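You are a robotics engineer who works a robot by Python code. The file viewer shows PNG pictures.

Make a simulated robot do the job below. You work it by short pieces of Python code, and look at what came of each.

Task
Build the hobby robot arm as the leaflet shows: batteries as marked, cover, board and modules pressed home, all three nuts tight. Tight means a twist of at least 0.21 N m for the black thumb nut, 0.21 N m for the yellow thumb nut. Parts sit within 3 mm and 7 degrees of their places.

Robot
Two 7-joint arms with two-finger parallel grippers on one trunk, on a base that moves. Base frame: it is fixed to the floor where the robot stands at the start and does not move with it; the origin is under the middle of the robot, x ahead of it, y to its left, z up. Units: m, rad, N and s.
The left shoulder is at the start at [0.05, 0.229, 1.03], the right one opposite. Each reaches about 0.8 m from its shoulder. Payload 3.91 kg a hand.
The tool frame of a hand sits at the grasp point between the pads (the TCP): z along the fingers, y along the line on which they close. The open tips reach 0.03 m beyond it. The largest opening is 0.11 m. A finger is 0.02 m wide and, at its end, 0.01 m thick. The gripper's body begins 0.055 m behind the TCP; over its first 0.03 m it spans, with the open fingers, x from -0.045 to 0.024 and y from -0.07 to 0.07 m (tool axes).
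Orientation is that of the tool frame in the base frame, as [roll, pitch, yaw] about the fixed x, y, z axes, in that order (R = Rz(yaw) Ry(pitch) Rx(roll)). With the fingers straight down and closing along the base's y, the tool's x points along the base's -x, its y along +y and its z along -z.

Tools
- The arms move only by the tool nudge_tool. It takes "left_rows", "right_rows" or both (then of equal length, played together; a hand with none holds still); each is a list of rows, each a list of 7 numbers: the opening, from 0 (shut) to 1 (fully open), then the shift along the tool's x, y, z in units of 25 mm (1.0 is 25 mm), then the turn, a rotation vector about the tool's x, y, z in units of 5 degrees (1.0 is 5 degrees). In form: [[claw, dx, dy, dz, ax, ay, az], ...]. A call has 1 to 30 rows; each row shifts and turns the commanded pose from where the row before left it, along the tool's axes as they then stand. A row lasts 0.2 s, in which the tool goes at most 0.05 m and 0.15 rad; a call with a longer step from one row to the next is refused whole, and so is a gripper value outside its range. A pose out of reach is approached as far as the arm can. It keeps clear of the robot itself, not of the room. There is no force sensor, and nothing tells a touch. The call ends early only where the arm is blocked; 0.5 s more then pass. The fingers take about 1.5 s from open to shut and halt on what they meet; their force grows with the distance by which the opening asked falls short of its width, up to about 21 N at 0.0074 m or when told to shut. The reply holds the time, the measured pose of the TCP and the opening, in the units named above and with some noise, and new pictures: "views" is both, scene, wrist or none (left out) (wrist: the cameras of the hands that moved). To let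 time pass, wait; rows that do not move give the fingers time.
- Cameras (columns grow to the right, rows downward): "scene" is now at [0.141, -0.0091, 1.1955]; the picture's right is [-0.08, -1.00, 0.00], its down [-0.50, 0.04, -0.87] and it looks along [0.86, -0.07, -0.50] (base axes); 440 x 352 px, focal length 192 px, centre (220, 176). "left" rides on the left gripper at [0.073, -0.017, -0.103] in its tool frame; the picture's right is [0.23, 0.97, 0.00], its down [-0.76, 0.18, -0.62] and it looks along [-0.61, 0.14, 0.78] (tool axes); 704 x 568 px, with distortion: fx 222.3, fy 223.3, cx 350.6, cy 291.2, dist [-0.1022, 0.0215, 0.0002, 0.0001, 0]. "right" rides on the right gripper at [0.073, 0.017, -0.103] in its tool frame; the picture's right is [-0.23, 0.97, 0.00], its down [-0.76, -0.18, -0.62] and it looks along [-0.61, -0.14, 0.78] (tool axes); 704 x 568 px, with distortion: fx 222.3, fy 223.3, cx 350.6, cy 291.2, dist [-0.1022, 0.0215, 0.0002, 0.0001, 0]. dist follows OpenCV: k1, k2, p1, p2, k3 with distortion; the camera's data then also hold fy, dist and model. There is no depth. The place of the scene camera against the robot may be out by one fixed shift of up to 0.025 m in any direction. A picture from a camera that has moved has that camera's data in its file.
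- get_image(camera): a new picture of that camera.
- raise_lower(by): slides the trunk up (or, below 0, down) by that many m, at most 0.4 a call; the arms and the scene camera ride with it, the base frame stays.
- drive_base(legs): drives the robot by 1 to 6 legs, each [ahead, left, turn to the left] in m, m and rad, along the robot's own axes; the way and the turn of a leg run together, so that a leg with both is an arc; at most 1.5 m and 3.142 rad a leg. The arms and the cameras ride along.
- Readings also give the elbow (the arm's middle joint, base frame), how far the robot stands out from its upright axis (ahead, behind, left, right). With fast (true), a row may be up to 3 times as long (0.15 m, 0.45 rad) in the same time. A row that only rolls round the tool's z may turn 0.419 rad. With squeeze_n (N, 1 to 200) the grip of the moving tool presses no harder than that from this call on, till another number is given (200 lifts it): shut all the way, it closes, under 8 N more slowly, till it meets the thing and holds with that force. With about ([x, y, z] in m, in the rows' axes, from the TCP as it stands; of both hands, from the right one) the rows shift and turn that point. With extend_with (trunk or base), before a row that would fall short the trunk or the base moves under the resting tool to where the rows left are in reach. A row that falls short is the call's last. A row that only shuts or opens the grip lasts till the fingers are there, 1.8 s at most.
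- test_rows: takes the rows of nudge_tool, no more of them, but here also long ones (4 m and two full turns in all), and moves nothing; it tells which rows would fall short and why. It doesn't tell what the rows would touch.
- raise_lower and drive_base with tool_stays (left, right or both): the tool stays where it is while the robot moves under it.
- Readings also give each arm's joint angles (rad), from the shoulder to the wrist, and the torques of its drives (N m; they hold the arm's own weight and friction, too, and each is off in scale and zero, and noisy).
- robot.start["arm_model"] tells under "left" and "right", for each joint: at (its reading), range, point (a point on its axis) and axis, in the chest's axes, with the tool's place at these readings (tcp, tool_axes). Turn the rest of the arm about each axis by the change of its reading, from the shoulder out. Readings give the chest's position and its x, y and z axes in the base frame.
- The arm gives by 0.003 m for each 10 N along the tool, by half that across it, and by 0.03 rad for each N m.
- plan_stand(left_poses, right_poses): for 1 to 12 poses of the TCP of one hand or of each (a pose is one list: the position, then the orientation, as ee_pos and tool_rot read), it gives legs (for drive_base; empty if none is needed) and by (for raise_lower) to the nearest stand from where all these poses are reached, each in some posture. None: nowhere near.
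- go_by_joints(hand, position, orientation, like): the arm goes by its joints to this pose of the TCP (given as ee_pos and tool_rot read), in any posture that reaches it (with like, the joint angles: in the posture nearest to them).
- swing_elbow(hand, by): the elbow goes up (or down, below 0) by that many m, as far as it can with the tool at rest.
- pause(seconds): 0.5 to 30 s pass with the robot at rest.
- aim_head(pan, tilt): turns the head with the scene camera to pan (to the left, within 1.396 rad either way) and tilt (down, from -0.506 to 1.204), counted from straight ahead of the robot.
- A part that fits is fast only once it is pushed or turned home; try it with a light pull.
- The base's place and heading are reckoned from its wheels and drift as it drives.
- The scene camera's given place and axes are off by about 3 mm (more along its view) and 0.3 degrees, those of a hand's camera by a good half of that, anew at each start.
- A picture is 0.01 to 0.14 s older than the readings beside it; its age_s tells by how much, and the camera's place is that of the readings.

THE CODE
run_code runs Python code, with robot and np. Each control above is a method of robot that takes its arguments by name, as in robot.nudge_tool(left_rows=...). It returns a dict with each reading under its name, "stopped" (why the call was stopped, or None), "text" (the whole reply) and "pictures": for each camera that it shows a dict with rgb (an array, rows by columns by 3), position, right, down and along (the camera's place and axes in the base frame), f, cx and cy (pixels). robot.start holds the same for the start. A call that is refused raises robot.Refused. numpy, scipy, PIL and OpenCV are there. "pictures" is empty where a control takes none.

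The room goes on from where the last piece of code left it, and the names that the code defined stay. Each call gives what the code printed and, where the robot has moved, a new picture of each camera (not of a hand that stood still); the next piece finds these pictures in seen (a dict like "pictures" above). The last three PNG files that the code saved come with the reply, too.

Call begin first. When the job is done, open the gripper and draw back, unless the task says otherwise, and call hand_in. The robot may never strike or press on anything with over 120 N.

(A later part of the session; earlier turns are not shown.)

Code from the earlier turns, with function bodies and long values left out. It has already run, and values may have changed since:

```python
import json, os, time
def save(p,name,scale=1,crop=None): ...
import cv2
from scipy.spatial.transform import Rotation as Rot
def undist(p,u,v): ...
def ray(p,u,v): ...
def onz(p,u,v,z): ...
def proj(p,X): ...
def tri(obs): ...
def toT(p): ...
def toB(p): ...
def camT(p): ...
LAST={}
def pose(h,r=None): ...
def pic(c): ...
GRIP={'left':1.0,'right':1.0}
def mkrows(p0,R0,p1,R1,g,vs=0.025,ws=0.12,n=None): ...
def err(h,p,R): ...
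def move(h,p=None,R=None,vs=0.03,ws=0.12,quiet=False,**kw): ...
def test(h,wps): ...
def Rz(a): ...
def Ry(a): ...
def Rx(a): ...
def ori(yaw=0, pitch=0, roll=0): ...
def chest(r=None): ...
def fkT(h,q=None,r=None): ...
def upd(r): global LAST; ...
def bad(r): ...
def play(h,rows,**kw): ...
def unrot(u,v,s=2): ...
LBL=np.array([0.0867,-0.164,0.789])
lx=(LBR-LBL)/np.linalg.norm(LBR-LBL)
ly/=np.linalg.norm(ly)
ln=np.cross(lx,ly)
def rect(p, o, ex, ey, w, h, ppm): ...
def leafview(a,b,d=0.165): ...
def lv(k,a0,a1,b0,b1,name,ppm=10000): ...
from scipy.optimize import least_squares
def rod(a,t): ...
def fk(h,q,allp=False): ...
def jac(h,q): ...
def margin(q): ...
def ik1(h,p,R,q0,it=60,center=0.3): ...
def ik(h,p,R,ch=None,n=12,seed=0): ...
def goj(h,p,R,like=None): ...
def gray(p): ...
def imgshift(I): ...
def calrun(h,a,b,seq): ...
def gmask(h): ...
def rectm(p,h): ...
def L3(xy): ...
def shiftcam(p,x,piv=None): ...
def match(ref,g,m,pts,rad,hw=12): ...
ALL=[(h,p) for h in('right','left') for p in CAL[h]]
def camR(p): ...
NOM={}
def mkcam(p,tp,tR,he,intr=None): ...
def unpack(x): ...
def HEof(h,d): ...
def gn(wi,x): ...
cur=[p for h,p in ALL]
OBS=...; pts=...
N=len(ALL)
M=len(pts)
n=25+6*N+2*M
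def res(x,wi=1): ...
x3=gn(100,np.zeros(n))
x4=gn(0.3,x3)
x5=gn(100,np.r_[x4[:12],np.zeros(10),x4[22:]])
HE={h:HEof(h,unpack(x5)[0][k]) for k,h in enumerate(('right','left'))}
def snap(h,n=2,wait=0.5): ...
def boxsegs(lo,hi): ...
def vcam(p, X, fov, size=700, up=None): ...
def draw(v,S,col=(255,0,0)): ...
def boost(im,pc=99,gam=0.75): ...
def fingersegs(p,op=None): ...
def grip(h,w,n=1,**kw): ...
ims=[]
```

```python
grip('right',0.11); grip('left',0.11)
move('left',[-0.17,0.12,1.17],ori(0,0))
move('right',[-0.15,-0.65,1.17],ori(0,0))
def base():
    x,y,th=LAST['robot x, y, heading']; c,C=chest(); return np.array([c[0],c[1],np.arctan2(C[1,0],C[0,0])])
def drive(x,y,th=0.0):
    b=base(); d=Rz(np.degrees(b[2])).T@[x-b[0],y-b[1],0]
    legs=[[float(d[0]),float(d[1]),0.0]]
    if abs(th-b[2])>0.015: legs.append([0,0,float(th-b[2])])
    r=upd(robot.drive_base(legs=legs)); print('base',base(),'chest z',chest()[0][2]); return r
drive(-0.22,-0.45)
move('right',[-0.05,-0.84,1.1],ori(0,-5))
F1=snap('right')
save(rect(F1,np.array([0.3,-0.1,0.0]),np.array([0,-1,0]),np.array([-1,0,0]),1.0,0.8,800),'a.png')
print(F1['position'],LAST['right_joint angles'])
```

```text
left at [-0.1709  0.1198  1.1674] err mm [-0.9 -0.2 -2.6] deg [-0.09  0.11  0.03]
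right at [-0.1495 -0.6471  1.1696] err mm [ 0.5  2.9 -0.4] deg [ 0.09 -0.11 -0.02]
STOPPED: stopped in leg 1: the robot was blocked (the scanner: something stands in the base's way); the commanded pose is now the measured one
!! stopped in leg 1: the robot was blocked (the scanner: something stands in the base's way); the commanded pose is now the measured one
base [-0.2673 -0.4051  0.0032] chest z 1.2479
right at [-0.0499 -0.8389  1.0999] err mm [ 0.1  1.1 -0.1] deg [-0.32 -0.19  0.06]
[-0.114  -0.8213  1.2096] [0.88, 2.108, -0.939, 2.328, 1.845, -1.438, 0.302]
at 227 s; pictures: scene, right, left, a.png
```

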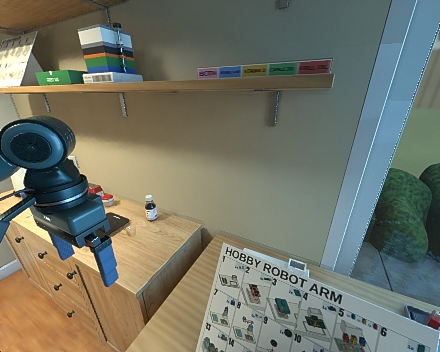

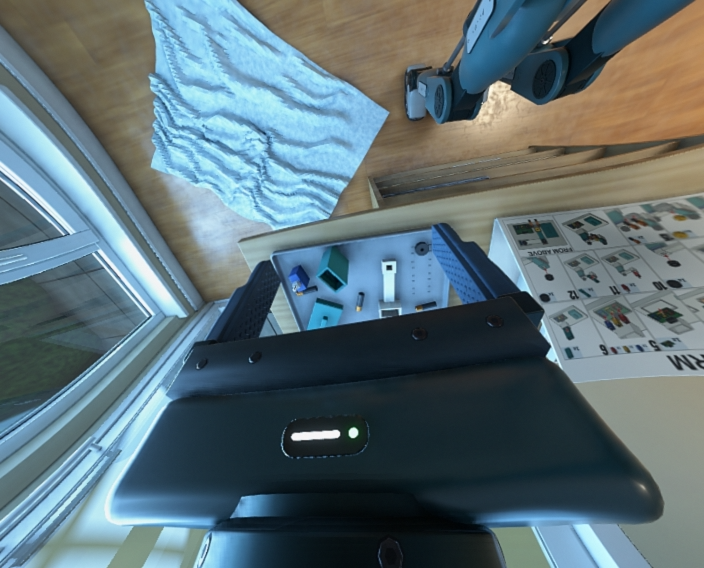

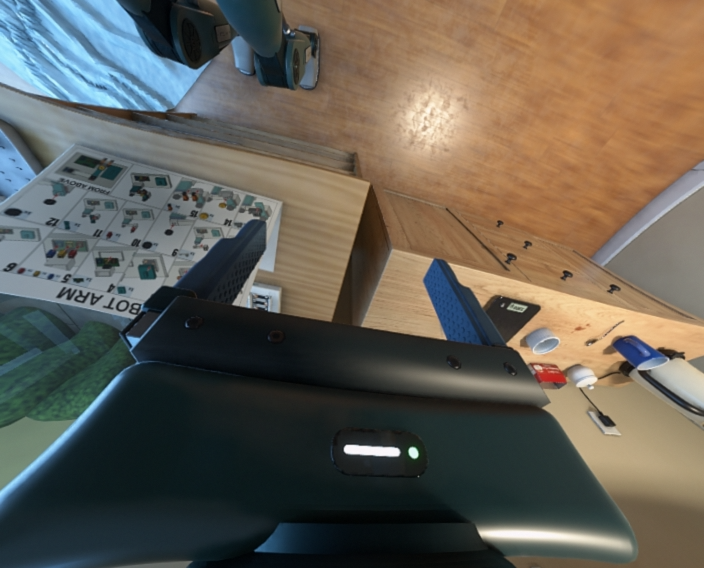

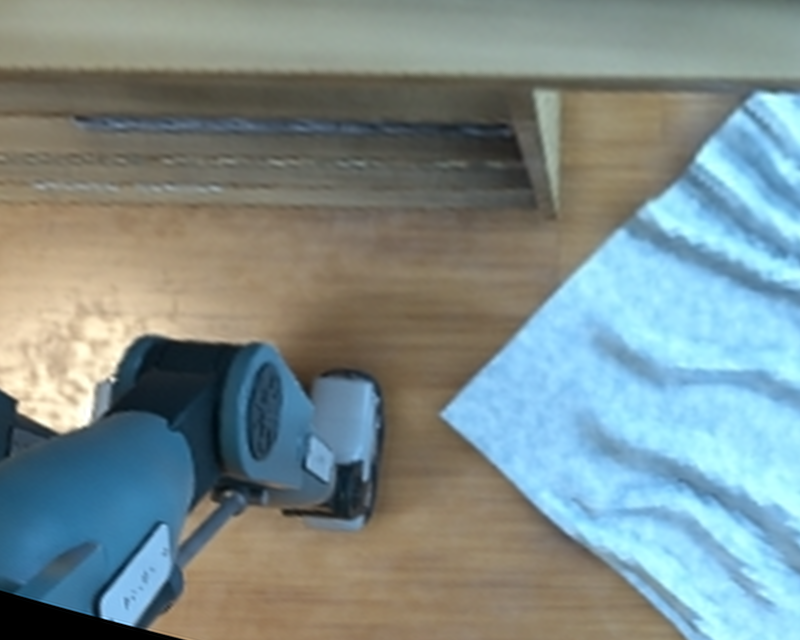

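```python
move('right',[-0.05,-0.75,1.17],ori(0,0))
drive(-0.275,-0.445)
r=upd(robot.drive_base(legs=[[0,0,0.35]])); print(base())
print(LAST['text'])
```

```text
right at [-0.0521 -0.7508  1.1688] err mm [-2.1 -0.8 -1.2] deg [ 0.03  0.23 -0.08]
base [-0.2746 -0.4437  0.0028] chest z 1.2465
[-0.2745 -0.4435  0.3503]
t: 231.0
left_ee_pos: [0.3188, -0.0696, 1.1697]
left_tool_rot: [-3.14, -0.001, -2.221]
left_opening: 0.1102
left_joint angles: [1.29, 1.726, -0.845, 2.347, 1.929, -1.855, 0.688]
left_joint torques: [2.99, 1.87, 4.77, -2.22, -0.08, -0.07, 0.11]
left_elbow: [0.0444, -0.1511, 1.2653]
right_ee_pos: [0.8661, -0.5315, 1.1683]
right_tool_rot: [3.138, -0.002, -2.22]
right_opening: 0.11
right_joint angles: [0.895, 1.995, -0.492, 2.491, 2.087, -1.621, 0.658]
right_joint torques: [1.87, 5.03, 4.15, -1.99, -0.09, 0.01, -0.04]
right_elbow: [0.8523, -0.828, 1.3335]
trunk travel left (down, up): [-0.466, 0.037]
robot x, y, heading: [0.4611, -0.4955, 0.924]
stands out: [0.303, 0.295, 0.603, 0.589]
chest position: [0.4603, -0.4945, 1.2465]
chest axes: [[0.6024, 0.7982, 0.0], [-0.7982, 0.6024, 0.0002], [0.0001, -0.0001, 1.0]]
head pan, tilt: [0.45, 0.398]
at 231 s; pictures: scene, right, left
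```

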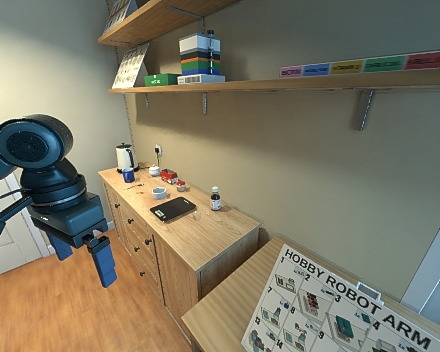

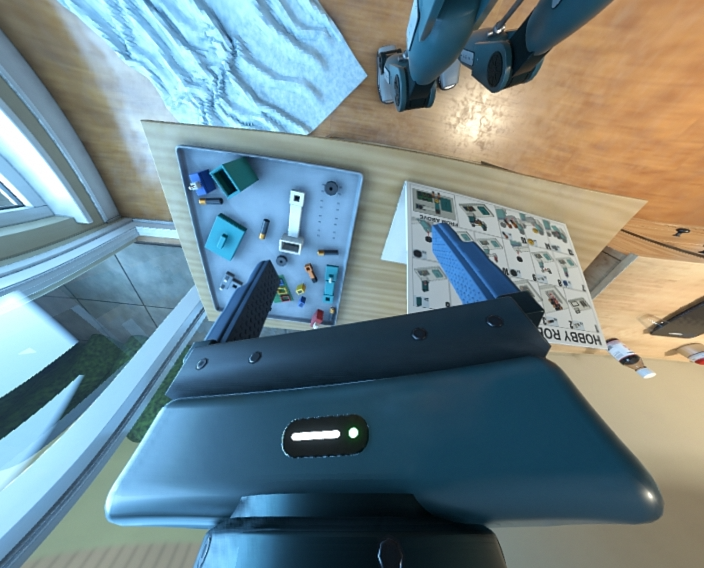

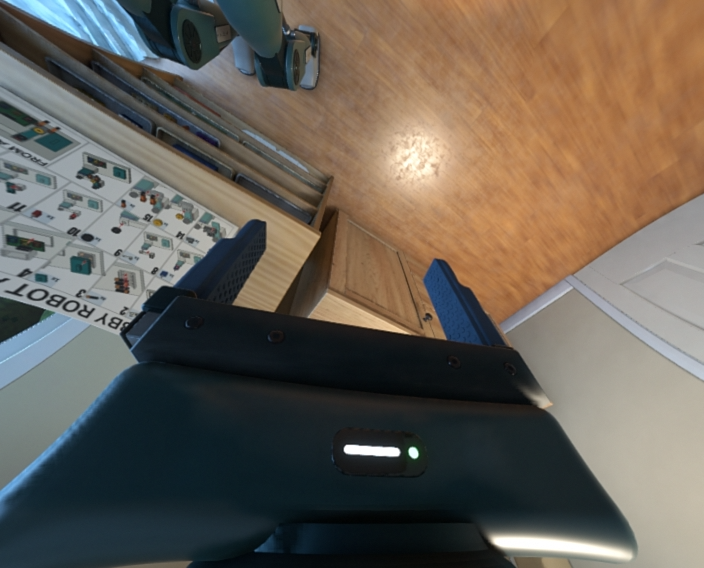

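```python
r=upd(robot.drive_base(legs=[[0,0,0.35]])); print(base())
robot.aim_head(pan=-0.9,tilt=0.7)
def qinfo(h='right'):
    q=np.array(LAST[h+'_joint angles']); print('q',np.round(q,2),'margin',round(margin(q),2),'elbow',np.round(toT(LAST[h+'_elbow']),3))
print(pose('right')[0]); qinfo()
SV=[]
for p,R in [([0.17,-0.8,1.02],ori(0,0)),([0.2,-0.9,0.96],ori(-20,10)),([0.28,-0.78,0.93],ori(0,10)),([0.38,-0.76,0.93],ori(0,15)),([0.38,-0.9,0.93],ori(-20,20)),([0.3,-0.85,0.96],ori(-60,10)),([0.15,-0.8,0.96],ori(-70,0))]:
    r=move('right',p,R); qinfo()
    if bad(r): break
    SV.append(snap('right'))
def top(p,x0,x1,y0,y1,z,ppm): return rect(p,np.array([x1,y1,z]),np.array([0,-1.,0]),np.array([-1.,0,0]),y1-y0,x1-x0,ppm)
save(top(SV[0],0,0.5,-1.07,-0.66,0.79,2400),'a.png')
```

```text
[-0.2745 -0.4434  0.7013]
[ 0.1131 -0.5703  1.1695]
q [ 0.9   2.   -0.49  2.49  2.09 -1.62  0.66] margin 0.02 elbow [ 0.031 -0.858  1.332]
right at [ 0.1709 -0.798   1.0187] err mm [ 0.9  2.  -1.3] deg [-0.03 -0.17 -0.02]
q [ 1.04  2.38 -1.58  2.1   1.72 -1.06  0.38] margin 0.18 elbow [-0.079 -0.878  1.351]
right at [ 0.1998 -0.9031  0.9606] err mm [-0.2 -3.1  0.6] deg [ 0.14  0.47 -0.2 ]
q [ 1.15  2.33 -1.86  1.79  1.67 -0.79  0.47] margin 0.24 elbow [-0.078 -0.887  1.318]
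right at [ 0.2787 -0.7772  0.9291] err mm [-1.3  2.8 -0.9] deg [-0.15  0.15 -0.16]
q [ 1.16  2.   -1.78  1.82  1.49 -0.82  0.56] margin 0.56 elbow [ 0.018 -0.876  1.289]
right at [ 0.3799 -0.7614  0.9319] err mm [-0.1 -1.4  1.9] deg [ 0.03 -0.01 -0.07]
q [ 1.18  1.76 -1.71  1.5   1.56 -0.82  0.48] margin 0.8 elbow [ 0.084 -0.848  1.26 ]
right at [ 0.3807 -0.8991  0.9286] err mm [ 0.7  0.9 -1.4] deg [ 0.23 -0.26  0.03]
q [ 1.15  1.84 -1.82  1.25  1.75 -0.67  0.46] margin 0.73 elbow [ 0.062 -0.857  1.264]
right at [ 0.2997 -0.85    0.9604] err mm [-0.3  0.   0.4] deg [-0.34 -0.03 -0.16]
q [ 1.05  1.98 -1.65  1.61  1.57 -0.98  1.43] margin 0.59 elbow [ 0.031 -0.869  1.303]
right at [ 0.1495 -0.8008  0.9617] err mm [-0.5 -0.8  1.7] deg [-0.22  0.26  0.12]
q [ 1.01  2.32 -1.78  2.11  1.6  -0.85  1.66] margin 0.25 elbow [-0.064 -0.877  1.35 ]
at 250 s; pictures: scene, right, left, a.png
```

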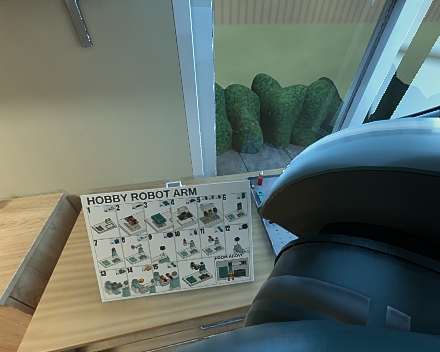

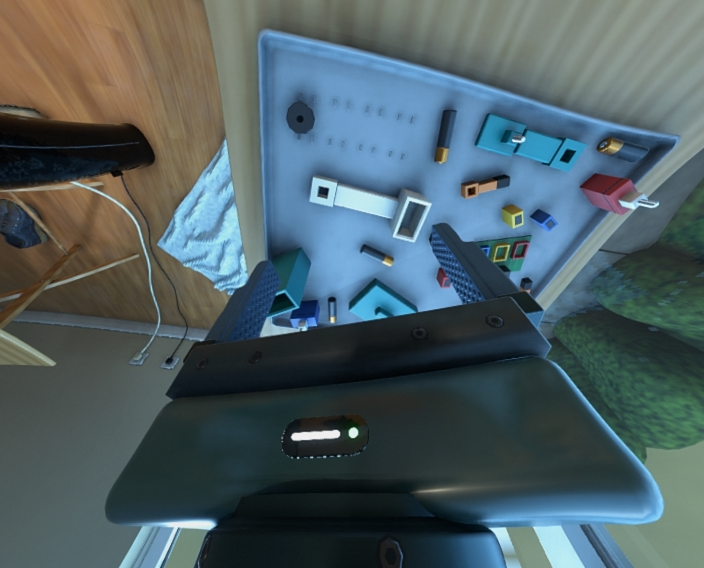

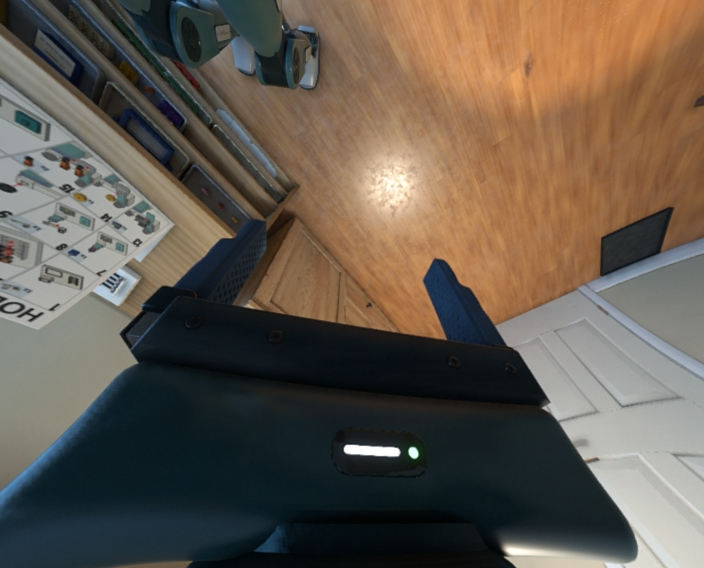

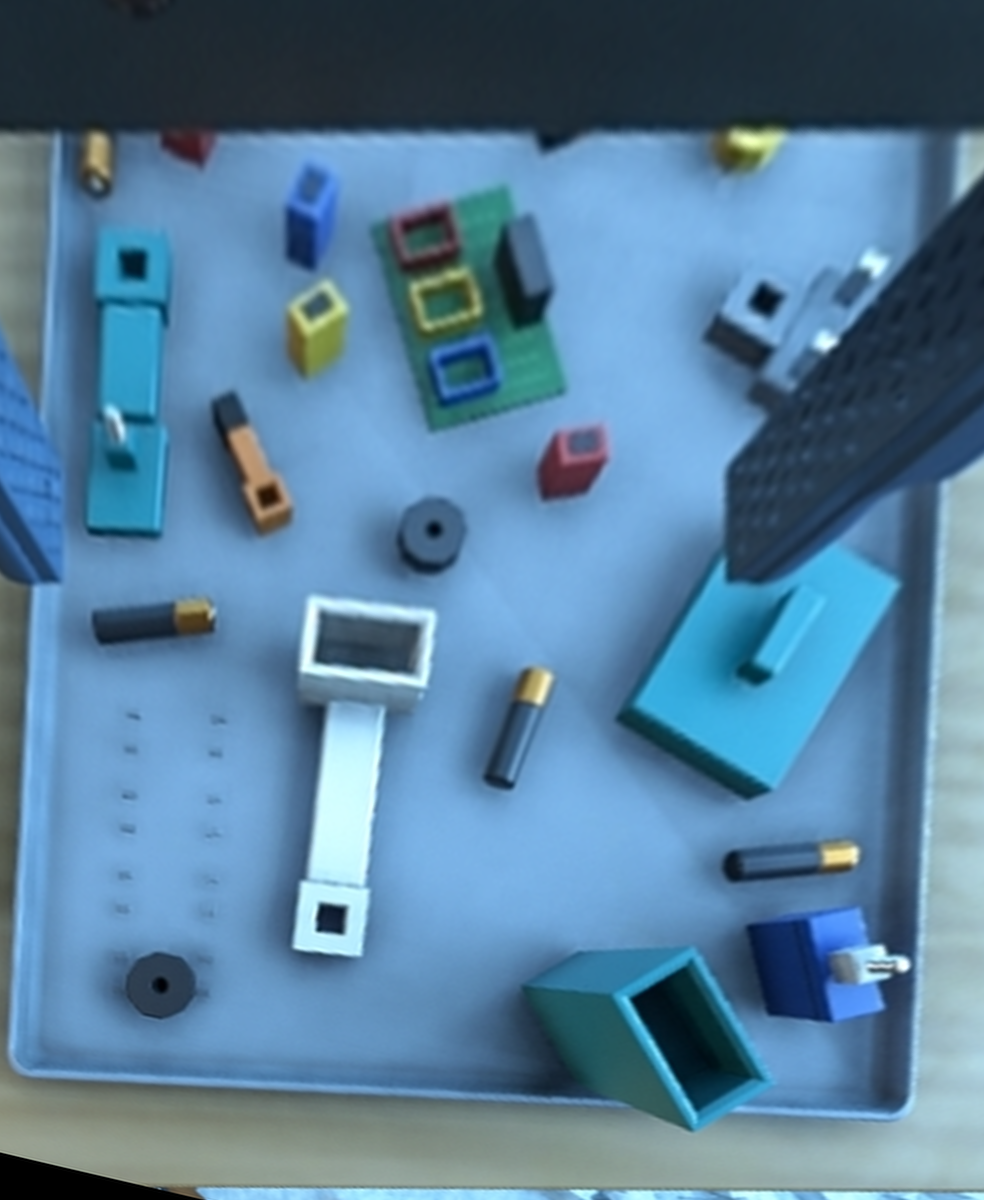

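```python
def look(p,X,fov,size=450,up=(0,0,1),gam=0.8):
    v=vcam(p,X,fov,size,up); v['rgb']=boost(v['rgb'],99.5,gam); return v
def grid(ims,c):
    ims=[i['rgb'] if isinstance(i,dict) else i for i in ims]
    while len(ims)%c: ims.append(np.zeros_like(ims[0]))
    return np.vstack([np.hstack(ims[i:i+c]) for i in range(0,len(ims),c)])
save(grid([look(SV[3],[0.435,-0.73,0.815],0.11),look(SV[2],[0.34,-0.73,0.80],0.13),look(SV[3],[0.37,-0.84,0.80],0.14),
 look(SV[4],[0.35,-0.98,0.80],0.09),look(SV[4],[0.44,-0.94,0.80],0.11),look(SV[1],[0.11,-0.99,0.82],0.11),
 look(SV[6],[0.18,-0.8,0.80],0.17),look(SV[1],[0.23,-0.975,0.80],0.14),look(SV[0],[0.07,-0.92,0.83],0.14)],3),'a.png')
```

```text
at 250 s; pictures: a.png
```

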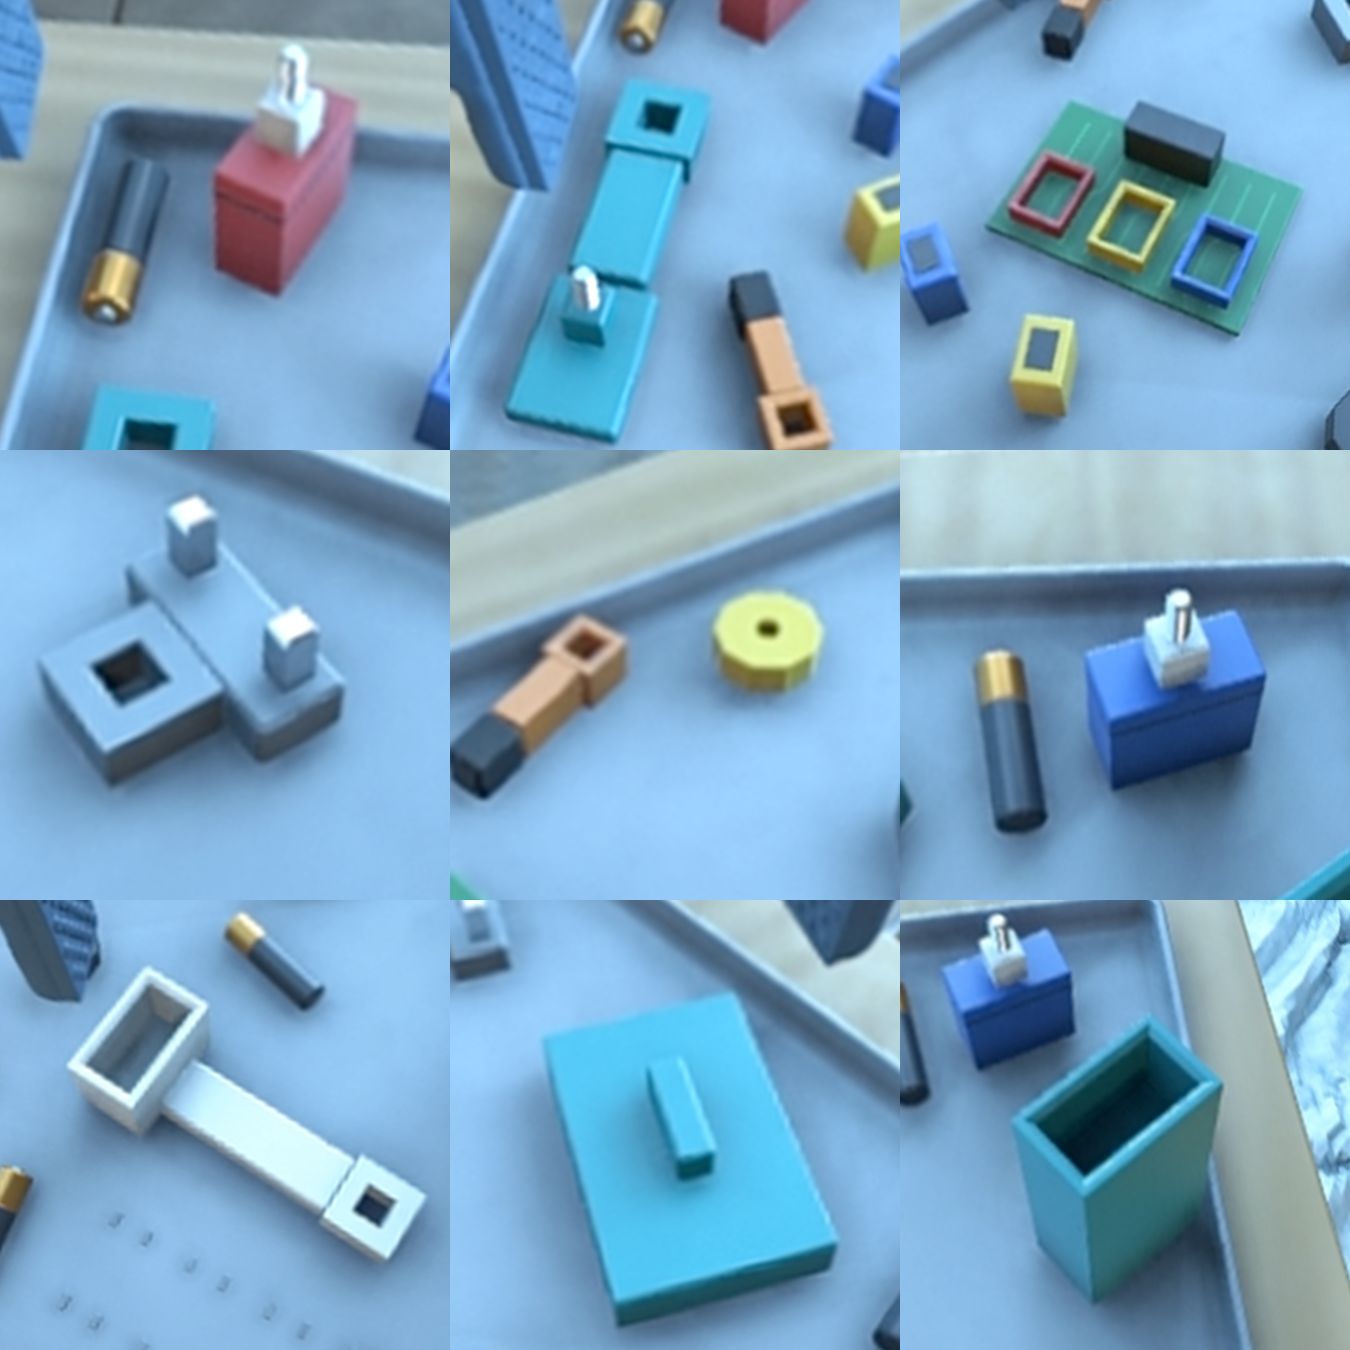

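```python
from scipy.ndimage import map_coordinates
def Bx(cx,cy,sx,sy,z0,z1): return ('b',np.array([cx-sx/2,cy-sy/2,z0]),np.array([cx+sx/2,cy+sy/2,z1]))
def Ring(cx,cy,sx,sy,ix,iy,z0,z1):
    wx=(sx-ix)/2; wy=(sy-iy)/2
    return [Bx(cx+s*(ix+wx)/2,cy,wx,sy,z0,z1) for s in(1,-1)]+[Bx(cx,cy+s*(iy+wy)/2,ix,wy,z0,z1) for s in(1,-1)]
def Cy(c,ax,r,a0,a1,hole=False): return ('c',np.array(c,float),ax,r,a0,a1,hole)
def inside(P,prims):
    o=np.zeros(len(P),bool)
    for b in prims:
        if b[0]=='b': o|=np.all((P>b[1])&(P<b[2]),1)
    return o
def occluded(P,C,prims):
    D=C-P; D=np.where(np.abs(D)<1e-9,1e-9,D); o=np.zeros(len(P),bool)
    for b in prims:
        if b[0]=='b':
            t1=(b[1]-P)/D; t2=(b[2]-P)/D; tn=np.minimum(t1,t2).max(1); tf=np.maximum(t1,t2).min(1); o|=(tf>np.maximum(tn,0))&(tn<1)
        elif not b[6]:
            _,c,ax,r,a0,a1,_=b; k=[i for i in range(3) if i!=ax]; p=(P-c)[:,k]; d=D[:,k]
            A=(d*d).sum(1); Bq=(p*d).sum(1); Cq=(p*p).sum(1)-(r*0.97)**2; disc=Bq*Bq-A*Cq; sq=np.sqrt(np.maximum(disc,0))
            ta=(c[ax]+a0+.05-P[:,ax])/D[:,ax]; tb=(c[ax]+a1-.05-P[:,ax])/D[:,ax]
            tn=np.maximum((-Bq-sq)/A,np.minimum(ta,tb)); tf=np.minimum((-Bq+sq)/A,np.maximum(ta,tb)); o|=(disc>0)&(tf>np.maximum(tn,0))&(tn<1)
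    return o
def samples(prims,C,counts=None,step=1.2):
    Ps=[];Ts=[];E1=[];E2=[];cn=[];isb=[];I3=np.eye(3)
    def add(P,T,e1,e2,b): Ps.append(P);Ts.append(np.broadcast_to(T,P.shape));E1.append(np.broadcast_to(e1,P.shape));E2.append(np.broadcast_to(e2,P.shape));isb.append(np.full(len(P),b))
    def N(L):
        n=counts[len(cn)] if counts else int(np.clip(L/step,2,60)); cn.append(n); return n
    for b in prims:
        if b[0]=='b':
            lo,hi=b[1],b[2]
            for a in range(3):
                k,l=[i for i in range(3) if i!=a]; L=hi[a]-lo[a]; n=N(L); m=min(1.0,L/3); t=np.linspace(lo[a]+m,hi[a]-m,n)
                P=np.zeros((4,n,3)); P[:,:,a]=t; P[:2,:,k]=lo[k]; P[2:,:,k]=hi[k]; P[::2,:,l]=lo[l]; P[1::2,:,l]=hi[l]
                add(P.reshape(-1,3),I3[a],I3[k],I3[l],True)
        else:
            _,c,ax,r,a0,a1,hole=b; k,l=[i for i in range(3) if i!=ax]
            n=max(12,N(2*np.pi*r)); th=np.arange(n)*2*np.pi/n; rad=np.outer(np.cos(th),I3[k])+np.outer(np.sin(th),I3[l]); tan=np.cross(I3[ax],rad)
            for a,s in((a0,-1),(a1,1)):
                if hole and s<0: continue
                add(c+rad*r+I3[ax]*a,tan,rad*(0 if hole else 1),I3[ax]*s,False)
            if not hole:
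                d=C-c; d[ax]=0; dist=np.linalg.norm(d); d/=dist; e=np.cross(I3[ax],d); cs=min(r/dist,0.99); n=N(a1-a0)
                for s in(1,-1):
                    rr=d*cs+s*e*np.sqrt(1-cs*cs); add(c+rr*r+np.outer(np.linspace(a0+1,a1-1,n),I3[ax]),I3[ax],rr,0*rr,False)
    return [np.concatenate(x) for x in(Ps,Ts,E1,E2,isb)]+[cn]
def visible(prims,C):
    P,T,e1,e2,isb,cn=samples(prims,C); eps=0.05
    Q=[P+eps*(s*e1+t*e2) for s,t in((1,1),(1,-1),(-1,1),(-1,-1))]
    occ=np.array([inside(q,prims) for q in Q]); cnt=occ.sum(0)
    off=np.zeros_like(P)
    for q,o in zip(Q,occ): off+=(q-P)*(~o)[:,None]
    real=np.where(isb,(cnt==1)|(cnt==3),~occ[0]); Pv=np.where(isb[:,None],P+off,Q[0])
    return real&~occluded(Pv,C,prims),cn
def objR(d):
    R=Rz(d.get('yaw',0))@Ry(d.get('ry',0))@Rx(d.get('rx',0)); return d['R0']@R if 'R0' in d else R
def objP(d): return np.array([d['x'],d['y'],d['z']])*1e-3
def gripprims(op):
    w=op*1e3/2
    return [Bx(0,s*(w+5),21,11.5,-5,30.5) for s in(1,-1)]+[Bx(0,s*(w+8),23,17,-60,1) for s in(1,-1)]+[Bx(-10,0,72,144,-120,-53)]
def viewvis(p,X,occl=()):
    Xt=(X-p['tp'])@p['tR']*1e3; Ct=(p['position']-p['tp'])@p['tR']*1e3
    ok=~occluded(Xt,Ct,gripprims(p['open']))
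    uv=proj(p,X); dd=X-p['position']
    ok&=(uv[:,0]>5)&(uv[:,0]<698)&(uv[:,1]>5)&(uv[:,1]<562)&(dd@p['along']>0.4*np.linalg.norm(dd,axis=1))
    for f,d in occl:
        R=objR(d); t=objP(d); ok&=~occluded((X-t)@R*1e3,(p['position']-t)@R*1e3,f(d))
    return ok
def feat(p):
    if '_f' not in p: p['_f']=[cv2.GaussianBlur(np.sqrt(p['rgb'][...,c].astype(np.float32)+4)*20,(0,0),0.6) for c in range(3)]
    return p['_f']
def profiles(p,uv,nn,rad):
    s=np.arange(-rad-.75,rad+.76,.25); tt=np.stack([-nn[:,1],nn[:,0]],1); F=feat(p); acc=0
    for k in(-1,0,1):
        xy=(uv[:,None]+s[None,:,None]*nn[:,None]+k*tt[:,None]).astype(np.float32)
        acc=acc+np.stack([map_coordinates(f,[xy[...,1],xy[...,0]],order=1,mode='nearest') for f in F],-1)/3
    g=np.linalg.norm(acc[:,4:]-acc[:,:-4],axis=-1); return s[2:-2],g
def vset(f,d,p,occl=(),sel=None):
    R=objR(d); t=objP(d); C=(p['position']-t)@R*1e3; pr=f(d); vis,cn=visible(pr,C); P,T=samples(pr,C,cn)[:2]
    if sel is not None: vis&=sel(P)
    X=t+P@R.T*1e-3; vis&=viewvis(p,X,occl); return vis,cn,X,T@R.T
def normals(p,X,T):
    uv=proj(p,X).reshape(-1,2); tt=proj(p,X+T*1e-4).reshape(-1,2)-uv; tt/=np.linalg.norm(tt,axis=1)[:,None]+1e-12; return uv,np.stack([-tt[:,1],tt[:,0]],1)
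def fit(f,d,views,free,rads=(3,2,1.5,1,1),prior=None,occl=(),sel=None,vsig=0.45,thr=4,verbose=True):
    d=dict(d); d0=dict(d); prior=prior or {}; nv=len(views); off=np.zeros((nv,3)); nf=len(free)
    for rad in rads:
        obs=[]
        for i,p in enumerate(views):
            q=dict(p); q['position']=p['position']+off[i]*1e-3; q['tp']=p['tp']+off[i]*1e-3
            vis,cn,X,T=vset(f,d,q,occl,sel); idx=np.nonzero(vis)[0]
            if len(idx)<4: obs.append(None); continue
            uv,nn=normals(q,X[idx],T[idx]); s,g=profiles(p,uv,nn,rad)
            pk=(g[:,1:-1]>=g[:,:-2])&(g[:,1:-1]>g[:,2:]); sc=g[:,1:-1]*pk*np.exp(-.5*(s[1:-1]/rad)**2); j=sc.argmax(1)+1; ar=np.arange(len(j))
            a,b,c=g[ar,j-1],g[ar,j],g[ar,j+1]; ok=(sc.max(1)>0)&(b>thr); ds=s[j]+.25*.5*(a-c)/np.minimum(a-2*b+c,-1e-6)
            obs.append((idx[ok],cn,(uv+ds[:,None]*nn)[ok],nn[ok],np.sqrt(np.minimum(b[ok],25)/25)))
        def res(x):
            e=dict(d); e.update(zip(free,x[:nf])); R=objR(e); t=objP(e); pr=f(e); o=[]
            for i,(p,ob) in enumerate(zip(views,obs)):
                if ob is None or len(ob[0])==0: continue
                of=x[nf+3*i:nf+3*i+3]*1e-3
                P=samples(pr,(p['position']+of-t)@R*1e3,ob[1])[0][ob[0]]
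                o.append(((proj(p,t+P@R.T*1e-3-of).reshape(-1,2)-ob[2])*ob[3]).sum(1)*ob[4])
            return np.concatenate(o)
        x=np.r_[[d[k] for k in free],off.ravel()]; x0=np.r_[[d0[k] for k in free],np.zeros(3*nv)]
        pw=1/np.r_[[prior.get(k,10) for k in free],np.full(3*nv,vsig if nv>1 else 1e-3)]
        r0=res(x); J=np.stack([(res(x+1e-2*np.eye(len(x))[j])-r0)/1e-2 for j in range(len(x))],1); dx=np.zeros(len(x))
        for k in range(6):
            r=r0+J@dx; w=1/(1+(r/(0.3*rad+0.1))**2)/1.0**2
            Hh=J.T@(J*w[:,None])+np.diag(pw**2); dx=-np.linalg.solve(Hh,J.T@(w*r0)+pw**2*(x-x0))
        x=x+dx; d.update(zip(free,map(float,x[:nf]))); off=x[nf:].reshape(nv,3)
    sd=np.sqrt(np.diag(np.linalg.inv(Hh)))[:nf]; d['_off']=off; d['_res']=float(np.median(np.abs(r0+J@dx))); d['_n']=len(r0)
    if verbose: print(' '.join(f'{k}={d[k]:.2f}({s:.2f})' for k,s in zip(free,sd)),'n',len(r0),'res',round(d['_res'],2))
    return d
def coarse(f,d,views,rng=8,yr=8,occl=(),sel=None,axes=((1,0,0),(0,1,0))):
    d=dict(d); best=(-1,); G=[]; st=max(0.7,rng/12)
    for p in views:
        F=feat(p); gx=np.stack([cv2.Sobel(c,cv2.CV_32F,1,0)/8 for c in F],-1); gy=np.stack([cv2.Sobel(c,cv2.CV_32F,0,1)/8 for c in F],-1); G.append((gx,gy))
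    g1=np.arange(-rng,rng+.01,st); D=np.array([a*np.array(axes[0])+b*np.array(axes[1]) for a in g1 for b in g1],float)
    for dy in (np.arange(-yr,yr+.01,2) if yr else [0]):
        e=dict(d); e['yaw']=d.get('yaw',0)+dy; sc=0;n=0
        for p,(gx,gy) in zip(views,G):
            vis,cn,X,T=vset(f,e,p,occl,sel)
            if vis.sum()<4: continue
            k=max(1,vis.sum()//300); X=X[vis][::k]; uv,nn=normals(p,X,T[vis][::k])
            U=np.round(proj(p,(X[None]+D[:,None]*1e-3).reshape(-1,3))).astype(int).reshape(len(D),-1,2); u=np.clip(U[...,0],0,703); v=np.clip(U[...,1],0,567)
            g=np.linalg.norm(gx[v,u]*nn[None,:,0:1]+gy[v,u]*nn[None,:,1:2],axis=-1); sc=sc+np.minimum(g,20).sum(1); n+=len(X)
        sc=sc/n
        if sc.max()>best[0]: best=(sc.max(),D[sc.argmax()],e['yaw'])
    d['x']+=best[1][0]; d['y']+=best[1][1]; d['z']+=best[1][2]; d['yaw']=best[2]; d['_sc']=best[0]; return d
def over(p,items,X=None,fov=0.1,size=450,up=(0,0,1),i=None,gam=0.8):
    X=objP(items[0][1])+[0,0,0.01] if X is None else X
    v=look(p,X,fov,size,up,gam); cols=[(255,0,0),(0,255,0),(255,255,0),(255,0,255)]
    for k,(f,d) in enumerate(items):
        of=d['_off'][i]*1e-3 if i is not None and '_off' in d else 0
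        vis,cn,Xs,T=vset(f,d,p,[it for j,it in enumerate(items) if j!=k])
        if vis.sum()>1:
            for u in proj(v,Xs[vis]-of): cv2.circle(v['rgb'],tuple(np.round(u*16).astype(int).tolist()),14,cols[k%4],-1,cv2.LINE_AA,4)
    return v
# part models (mm), axes as in the finished assembly
def m_servo(d): return [Bx(0,0,d['a'],d['b'],0,d['h']),Bx(0,0,d['s'],d['s'],d['h'],d['h']+d['sh']),Cy([0,0,0],2,2.5,d['h']+d['sh'],d['h']+d['sh']+d['st'])]
def m_col(d): return Ring(0,0,d['a'],d['b'],d['ia'],d['ib'],d['h']-25,d['h'])+[Bx(0,0,d['a'],d['b'],0,d['h']-25)]
def m_cover(d): return [Bx(0,0,d['a'],d['b'],0,d['h']),Bx(0,0,d['ha'],d['hb'],d['h'],d['h']+d['hh'])]
def m_mod(d): return [Bx(0,0,d['a'],d['b'],0,d['h'])]
def m_bat(d): return [Cy([0,0,d['r']],1,d['r'],-d['L']/2,d['L']/2-d['cu']),Cy([0,0,d['r']],1,d['r'],d['L']/2-d['cu'],d['L']/2)]
def m_nut(d): return [Cy([0,0,0],2,d['r'],0,d['h']),Cy([0,0,0],2,d['ri'],0,d['h'],True)]
def m_upper(d): return Ring(0,0,d['w'],d['w'],d['i'],d['i'],0,d['h'])+[Bx(0,(d['w']/2+d['L']-d['b']/2)/2,d['bw'],d['L']-d['b']/2-d['w']/2,0,d['bh'])]+Ring(0,d['L'],d['a'],d['b'],d['ia'],d['ib'],3,d['sh'])+[Bx(0,d['L'],d['a'],d['b'],0,3)]
Z0=791.0
def D(x,y,yaw,**k): return dict(x=x,y=y,z=Z0,yaw=yaw,**k)
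t=time.time()
def t2(u,v): return 500-v/2.4,-660-u/2.4
PT={}
PT['upper']=D(121,-796,-92,w=28,i=11,h=12,L=105,bw=25,bh=10,a=50,b=30,ia=42,ib=22,sh=26)
vs=[SV[0],SV[1],SV[6]]
d=coarse(m_upper,PT['upper'],vs,6,6); print(d['x'],d['y'],d['yaw'])
d=fit(m_upper,d,vs,['x','y','z','yaw','w','i','h','L','bw','bh','a','b','ia','ib','sh'],rads=(4,3,2,1.5,1,1)); PT['upper']=d
print(time.time()-t,d['_off'])
save(grid([over(p,[(m_upper,d)],X=np.array([0.175,-0.8,0.8]),fov=0.16,i=i) for i,p in enumerate(vs)],3),'a.png')
```

```text
117.1 -797.1 -98.0
x=116.61(0.27) y=-799.22(0.27) z=790.32(1.29) yaw=-96.50(0.06) w=28.34(0.18) i=11.98(0.24) h=2.03(0.69) L=105.10(0.47) bw=24.32(0.16) bh=0.72(0.47) a=49.24(0.28) b=29.17(0.22) ia=39.83(0.30) ib=19.86(0.21) sh=27.59(0.40) n 2142 res 0.24
2.9449658393859863 [[-0.1588 -0.8894  0.2212]
 [ 0.275   0.5013 -0.1312]
 [-0.1151  0.3924 -0.0886]]
at 250 s; pictures: a.png
```

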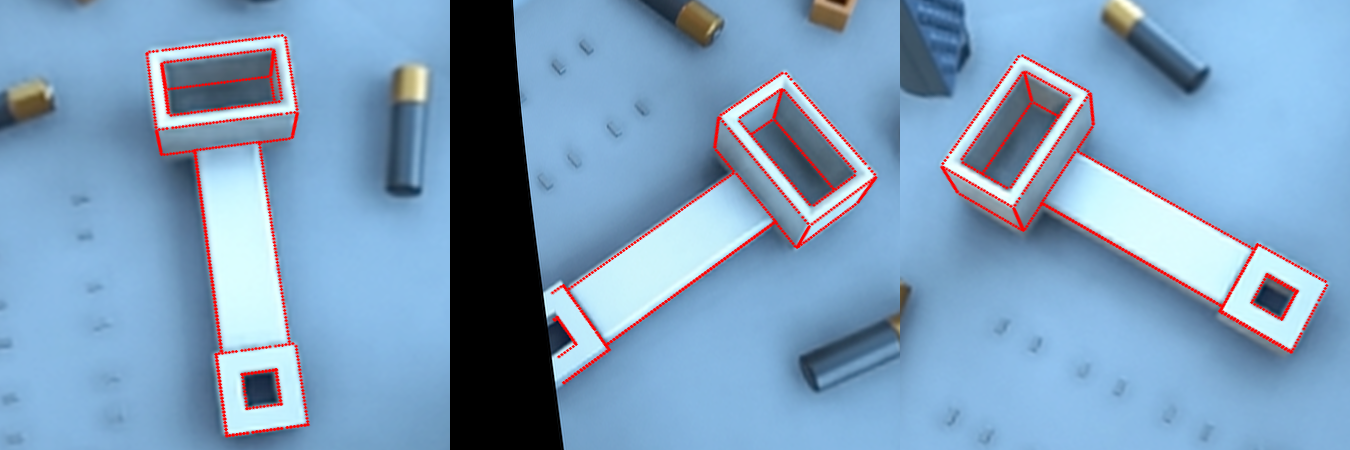

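```python
Z0=780.0
def init(p,u,v,h=0):  # from the top view of SV[0] (drawn at z=0.79)
    x,y=t2(u,v); o=p['position']*1e3; k=(Z0+h-o[2])/(790-o[2]); return o[0]+(x-o[0])*k,o[1]+(y-o[1])*k
def goodviews(d,views,n=3):
    X=objP(d)+[0,0,0.01]; sc=[]
    for p in views:
        Xs=X+np.array([[0,0,0],[.02,0,0],[-.02,0,0],[0,.02,0],[0,-.02,0]])
        sc.append(np.linalg.norm(X-p['position'])+(1-viewvis(p,Xs).mean()))
    return [views[i] for i in np.argsort(sc)[:n] if sc[i]<0.6]
MF={}
def survey(name,f,d,free,n=4,rng=6,yr=8,prior=None,fov=0.12):
    vs=goodviews(d,SV,n); d=coarse(f,d,vs,rng,yr); print(name,end=': ')
    d=fit(f,d,vs,['x','y','z']+free,rads=(4,3,2,1.5,1,1),prior=prior); PT[name]=d; MF[name]=f
    c=np.mean([np.mean(b[1:3],0) for b in f(d) if b[0]=='b'] or [np.array([0,0,5.])],0)
    return [over(p,[(f,d)],X=objP(d)+objR(d)@c*1e-3,fov=fov,i=i,size=340) for i,p in enumerate(vs[:2])]
ims=[]
ims+=survey('upper',m_upper,D(116.6,-799.2,-96.5,w=28,i=11,h=12,L=105,bw=24,bh=10,a=49,b=29,ia=41,ib=21,sh=36),['yaw','w','i','h','L','bw','bh','a','b','ia','ib','sh'],fov=0.16)
ims+=survey('cover',m_cover,D(*init(SV[0],757,655,20),-31,a=98,b=67,h=20,ha=36,hb=12,hh=14),['yaw','a','b','h','ha','hb','hh'],fov=0.14)
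ims+=survey('col',m_col,D(*init(SV[0],679,1038,80),-62,a=30,b=50,h=80,ia=22,ib=42),['yaw','a','b','h','ia','ib'],fov=0.13,rng=10)
ims+=survey('sblue',m_servo,D(*init(SV[0],845,965,38),-80,a=20,b=40,h=38,s=10,sh=11,st=12),['yaw','a','b','h','s','sh','st'],fov=0.09,rng=10)
save(grid(ims,4),'a.png')
```

```text
upper: x=116.88(0.33) y=-798.06(0.30) z=789.13(1.08) yaw=-96.89(0.05) w=28.01(0.14) i=12.03(0.17) h=8.32(0.55) L=104.47(0.35) bw=23.71(0.14) bh=5.18(0.56) a=49.01(0.23) b=29.02(0.17) ia=39.56(0.26) ib=20.13(0.18) sh=29.87(0.52) n 2261 res 0.22
cover: x=226.37(0.29) y=-972.82(0.58) z=782.14(0.85) yaw=-31.26(0.09) a=97.29(0.33) b=66.41(0.23) h=19.62(0.21) ha=34.07(0.29) hb=11.19(0.18) hh=13.92(0.20) n 1966 res 0.18
col: x=75.40(0.33) y=-903.49(0.42) z=784.62(0.88) yaw=-58.90(0.12) a=28.64(0.12) b=48.93(0.27) h=83.38(0.52) ia=18.82(0.14) ib=42.17(0.34) n 1360 res 0.19
sblue: x=98.09(0.29) y=-988.57(0.66) z=784.40(0.93) yaw=-76.51(0.27) a=19.66(0.20) b=39.35(0.19) h=40.77(0.31) s=11.80(0.15) sh=12.72(0.32) st=8.23(0.66) n 1086 res 0.15
at 250 s; pictures: a.png
```

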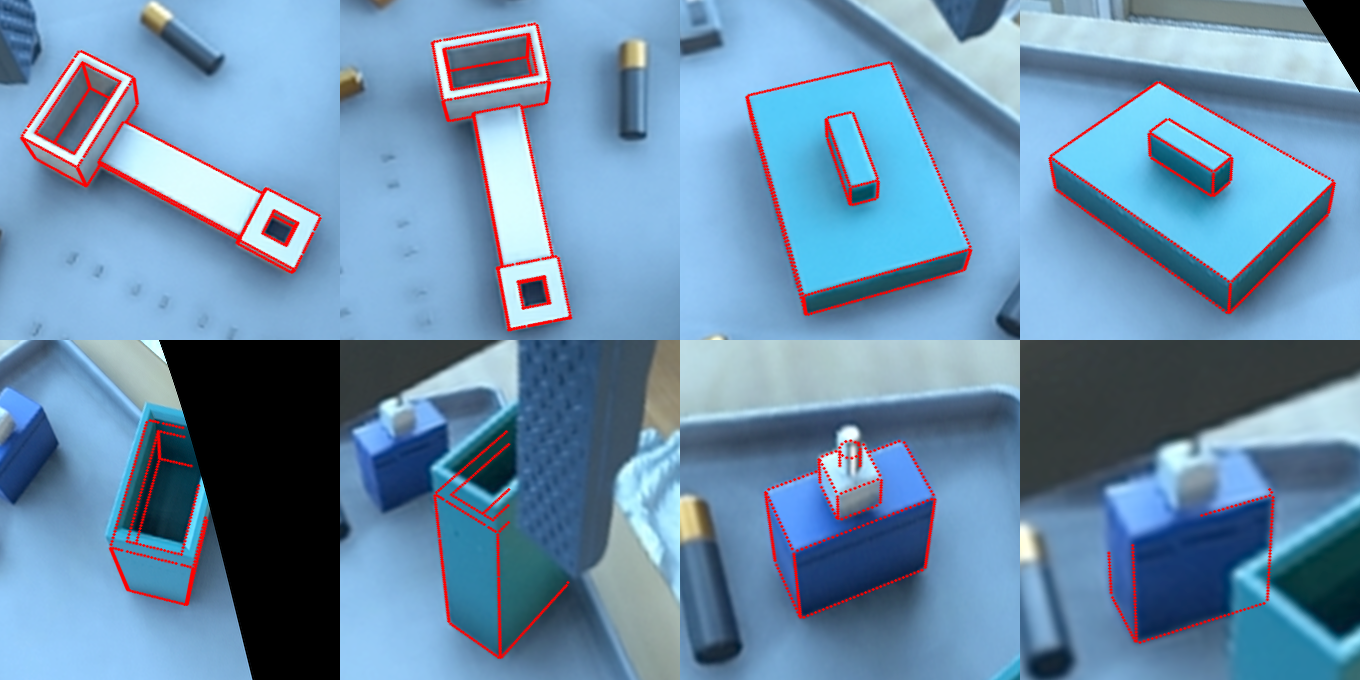

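```python
Z0=783.5
LB0=LBL-0.004*ln
WALL=0.54
def dleaf(P):
    q=np.atleast_2d(P)-LB0; a=q@lx; b=q@ly; c=q@ln
    return np.sqrt((a-np.clip(a,-0.004,0.422))**2+(b-np.clip(b,0,0.30))**2+(c-np.clip(c,-0.004,0.002))**2)
HP=np.array([[x,y,z] for x in(-.045,.024) for y in(-.07,-.035,0,.035,.07) for z in(-.055,-.085)]+[[x,y,-.11] for x in(-.045,.03) for y in(-.062,0,.062)]+[[x,y,.03] for x in(-.01,.01) for y in(-.065,.065)])
def clear(q,ch=None,h='right'):
    c,C=ch or chest(); P,R,pts,ax=fk(h,q,True); pts=c+pts@C.T; P=c+C@P; R=C@R
    t=np.linspace(0,1,25)[:,None]; S,E,Wr=pts[1],pts[3],pts[5]
    sph=np.vstack([np.c_[S+(E-S)*t,np.full(25,.06)],np.c_[E+(Wr-E)*t,.052-.012*t],np.c_[Wr+(P-Wr)*t*.45,np.full(25,.043)],
        np.r_[P+R@[.083,.019,-.113],.032][None],np.r_[P+R@[.06,.014,-.15],.015][None],np.c_[P+HP@R.T,np.zeros(len(HP))]])
    return float((dleaf(sph[:,:3])-sph[:,3]).min()),float((WALL-sph[:,0]-sph[:,3]).min())
def family(p,R,ch,q0,h='right'):
    c,C=ch; pc=C.T@(np.array(p)-c); Rc=C.T@R; q,e=ik1(h,pc,Rc,q0); out=[]
    if e>1e-3: return out
    for sg in(1,-1):
        qq=q.copy(); prev=None; br=[]
        for k in range(60):
            J=jac(h,qq)[2]; n=np.linalg.svd(J)[2][-1]
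            if prev is None: n=n*sg
            elif n@prev<0: n=-n
            prev=n; qq,e=ik1(h,pc,Rc,qq+0.1*n,it=3,center=0)
            if e>2e-3 or margin(qq)<0.02: break
            br.append(qq.copy())
        out=br[::-1]+[q] if sg==1 else out+br
    return out
def CH(x,y,th,z): return np.array([x,y,z]),Rz(th)
q0=[1.2,1.7,-1.7,1.5,1.56,-0.8,0.5]
for th,yb in[(40,-0.16),(55,-0.2)]:
  ch=CH(-0.275,yb,th,1.28)
  for nm,p,R in [('batF',[0.352,-0.205,0.838],ori(-90)),('batB',[0.42,-0.205,0.838],ori(-90)),('mod',[0.348,-0.365,0.838],ori(0)),('col',[0.447,-0.368,0.87],ori(0))]:
    F=family(p,R,ch,q0); print(th,nm,len(F))
    for q in F[::max(1,len(F)//6)]: print('    ',np.round(q,2),np.round(ch[0]+ch[1]@fk('right',q,True)[2][3],2),np.round(clear(q,ch),3))
```

```text
40 batF 79
     [ 1.55  0.09  2.53  1.25 -1.96 -0.67  1.11] [ 0.17 -0.14  1.26] [0.033 0.118]
     [ 1.13 -0.19  1.77  1.25 -1.22 -1.19  1.09] [ 0.1  -0.1   1.15] [-0.013  0.118]
     [ 0.63 -0.08  0.95  1.25 -0.55 -1.6   1.43] [ 0.05 -0.17  1.04] [-0.045  0.118]
     [ 0.35  0.35  0.23  1.25  0.23 -1.68  1.95] [ 0.07 -0.31  1.01] [-0.044  0.118]
     [ 0.45  0.84 -0.56  1.25  0.94 -1.39  2.37] [ 0.14 -0.4   1.09] [-0.03   0.118]
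     [ 0.99  1.03 -1.54  1.25  1.42 -1.04  2.53] [ 0.19 -0.4   1.18] [0.024 0.118]
     [ 1.54  0.87 -2.49  1.25  1.95 -0.68  2.47] [ 0.22 -0.35  1.26] [0.047 0.118]
40 batB 76
     [ 1.43  0.25  2.54  0.81 -2.22 -0.83  1.4 ] [ 0.19 -0.18  1.22] [0.056 0.05 ]
     [ 1.16  0.07  1.81  0.81 -1.4  -1.15  1.31] [ 0.15 -0.15  1.15] [0.012 0.05 ]
     [ 0.84  0.12  1.02  0.81 -0.64 -1.44  1.49] [ 0.12 -0.19  1.08] [-0.034  0.05 ]
     [ 0.64  0.39  0.25  0.81  0.15 -1.52  1.83] [ 0.13 -0.28  1.06] [-0.044  0.05 ]
     [ 0.69  0.7  -0.56  0.81  0.89 -1.36  2.11] [ 0.16 -0.34  1.1 ] [-0.015  0.05 ]
     [ 1.02  0.85 -1.46  0.81  1.52 -1.1   2.22] [ 0.2  -0.35  1.17] [0.035 0.05 ]
     [ 1.37  0.76 -2.34  0.81  2.2  -0.84  2.13] [ 0.21 -0.31  1.22] [0.067 0.05 ]
40 mod 78
     [ 1.55  1.25 -2.51  1.31  1.92 -0.66  0.59] [ 0.18 -0.45  1.26] [0.046 0.147]
     [ 0.82  1.34 -1.52  1.31  1.59 -0.87  0.65] [ 0.15 -0.49  1.22] [0.03  0.147]
     [ 0.12  1.21 -0.52  1.31  1.3  -1.12  0.61] [ 0.12 -0.5   1.16] [0.003 0.147]
     [ 0.01  0.7   0.28  1.31  0.66 -1.56  0.31] [ 0.06 -0.45  1.05] [-0.046  0.147]
     [ 0.35  0.24  0.9   1.31 -0.13 -1.71 -0.23] [ 0.06 -0.3   1.01] [-0.044  0.147]
     [ 0.87  0.06  1.58  1.31 -0.89 -1.43 -0.72] [ 0.12 -0.18  1.08] [-0.039  0.147]
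40 col 76
     [ 1.44  0.57  2.52  0.74 -2.23 -0.93 -0.44] [ 0.22 -0.28  1.23] [0.092 0.048]
     [ 1.16  0.39  1.83  0.74 -1.37 -1.23 -0.52] [ 0.19 -0.25  1.16] [0.044 0.048]
     [ 0.82  0.43  1.1   0.74 -0.55 -1.5  -0.33] [ 0.16 -0.28  1.1 ] [-0.009  0.048]
     [ 0.57  0.66  0.38  0.74  0.28 -1.54 -0.01] [ 0.15 -0.36  1.09] [-0.018  0.048]
     [ 0.58  0.95 -0.43  0.74  1.05 -1.36  0.23] [ 0.16 -0.42  1.13] [0.018 0.048]
     [ 0.93  1.1  -1.35  0.74  1.65 -1.12  0.28] [ 0.18 -0.42  1.19] [0.061 0.048]
     [ 1.35  1.05 -2.27  0.74  2.25 -0.92  0.19] [ 0.2  -0.4   1.23] [0.091 0.048]
55 batF 79
     [ 1.41  0.13  2.26  1.42 -1.49 -0.89  0.9 ] [ 0.16 -0.08  1.22] [0.021 0.118]
     [ 0.85 -0.07  1.53  1.42 -0.86 -1.46  1.15] [ 0.07 -0.1   1.08] [-0.036  0.118]
     [ 0.32  0.15  0.84  1.42 -0.14 -1.74  1.67] [ 0.05 -0.24  1.  ] [-0.046  0.118]
     [ 0.01  0.65  0.24  1.42  0.63 -1.6   2.25] [ 0.11 -0.38  1.04] [-0.046  0.118]
     [ 0.14  1.19 -0.55  1.42  1.22 -1.15  2.59] [ 0.19 -0.42  1.16] [0.017 0.118]
     [ 0.86  1.32 -1.54  1.42  1.49 -0.89  2.65] [ 0.23 -0.4   1.22] [0.044 0.118]
     [ 1.59  1.21 -2.53  1.42  1.79 -0.64  2.63] [ 0.24 -0.36  1.27] [0.055 0.118]
55 batB 79
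     [ 1.49  1.07 -2.53  1.05  2.23 -0.7   2.22] [ 0.25 -0.31  1.25] [0.09 0.05]
     [ 0.93  1.19 -1.56  1.05  1.67 -0.95  2.36] [ 0.23 -0.36  1.2 ] [0.067 0.05 ]
     [ 0.37  1.05 -0.55  1.05  1.2  -1.23  2.31] [ 0.2  -0.38  1.13] [0.017 0.05 ]
     [ 0.29  0.62  0.3   1.05  0.47 -1.56  2.01] [ 0.14 -0.32  1.05] [-0.048  0.05 ]
     [ 0.6   0.26  1.01  1.05 -0.37 -1.59  1.54] [ 0.12 -0.2   1.04] [-0.048  0.05 ]
     [ 1.06  0.17  1.77  1.05 -1.17 -1.25  1.19] [ 0.15 -0.12  1.13] [0.003 0.05 ]
     [ 1.47  0.42  2.49  1.05 -2.   -0.78  1.2 ] [ 0.21 -0.14  1.24] [0.067 0.05 ]
55 mod 44
     [ 1.59  1.62 -2.51  1.44  1.74 -0.66  0.71] [ 0.19 -0.47  1.26] [0.048 0.147]
     [ 1.08  1.6  -2.03  1.44  1.77 -0.63  0.7 ] [ 0.2  -0.47  1.27] [0.048 0.147]
     [ 0.58  1.6  -1.55  1.44  1.79 -0.62  0.69] [ 0.2  -0.46  1.27] [0.048 0.147]
     [ 0.07  1.6  -1.06  1.44  1.81 -0.6   0.69] [ 0.2  -0.46  1.27] [0.048 0.147]
     [-0.44  1.62 -0.59  1.44  1.86 -0.57  0.67] [ 0.21 -0.45  1.28] [0.048 0.147]
     [-0.92  1.74 -0.26  1.44  2.09 -0.45  0.57] [ 0.22 -0.43  1.29] [0.048 0.147]
     [-1.1   1.91 -0.28  1.44  2.62 -0.32  0.22] [ 0.24 -0.38  1.31] [0.048 0.147]
55 col 79
     [ 1.51  1.4  -2.49  0.98  2.25 -0.8   0.26] [ 0.23 -0.41  1.26] [0.113 0.048]
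     [ 0.74  1.45 -1.5   0.98  1.97 -0.91  0.35] [ 0.21 -0.43  1.24] [0.1   0.048]
     [-0.    1.37 -0.49  0.98  1.68 -1.05  0.39] [ 0.2  -0.45  1.21] [0.079 0.048]
     [-0.08  0.98  0.35  0.98  0.94 -1.44  0.28] [ 0.16 -0.44  1.11] [0.002 0.048]
     [ 0.32  0.62  0.97  0.98  0.06 -1.66 -0.12] [ 0.15 -0.33  1.05] [-0.044  0.048]
     [ 0.82  0.49  1.59  0.98 -0.83 -1.49 -0.55] [ 0.19 -0.23  1.1 ] [-0.007  0.048]
     [ 1.33  0.64  2.23  0.98 -1.7  -1.04 -0.7 ] [ 0.24 -0.22  1.21] [0.087 0.048]
at 250 s; pictures: none, as the robot has not moved
```

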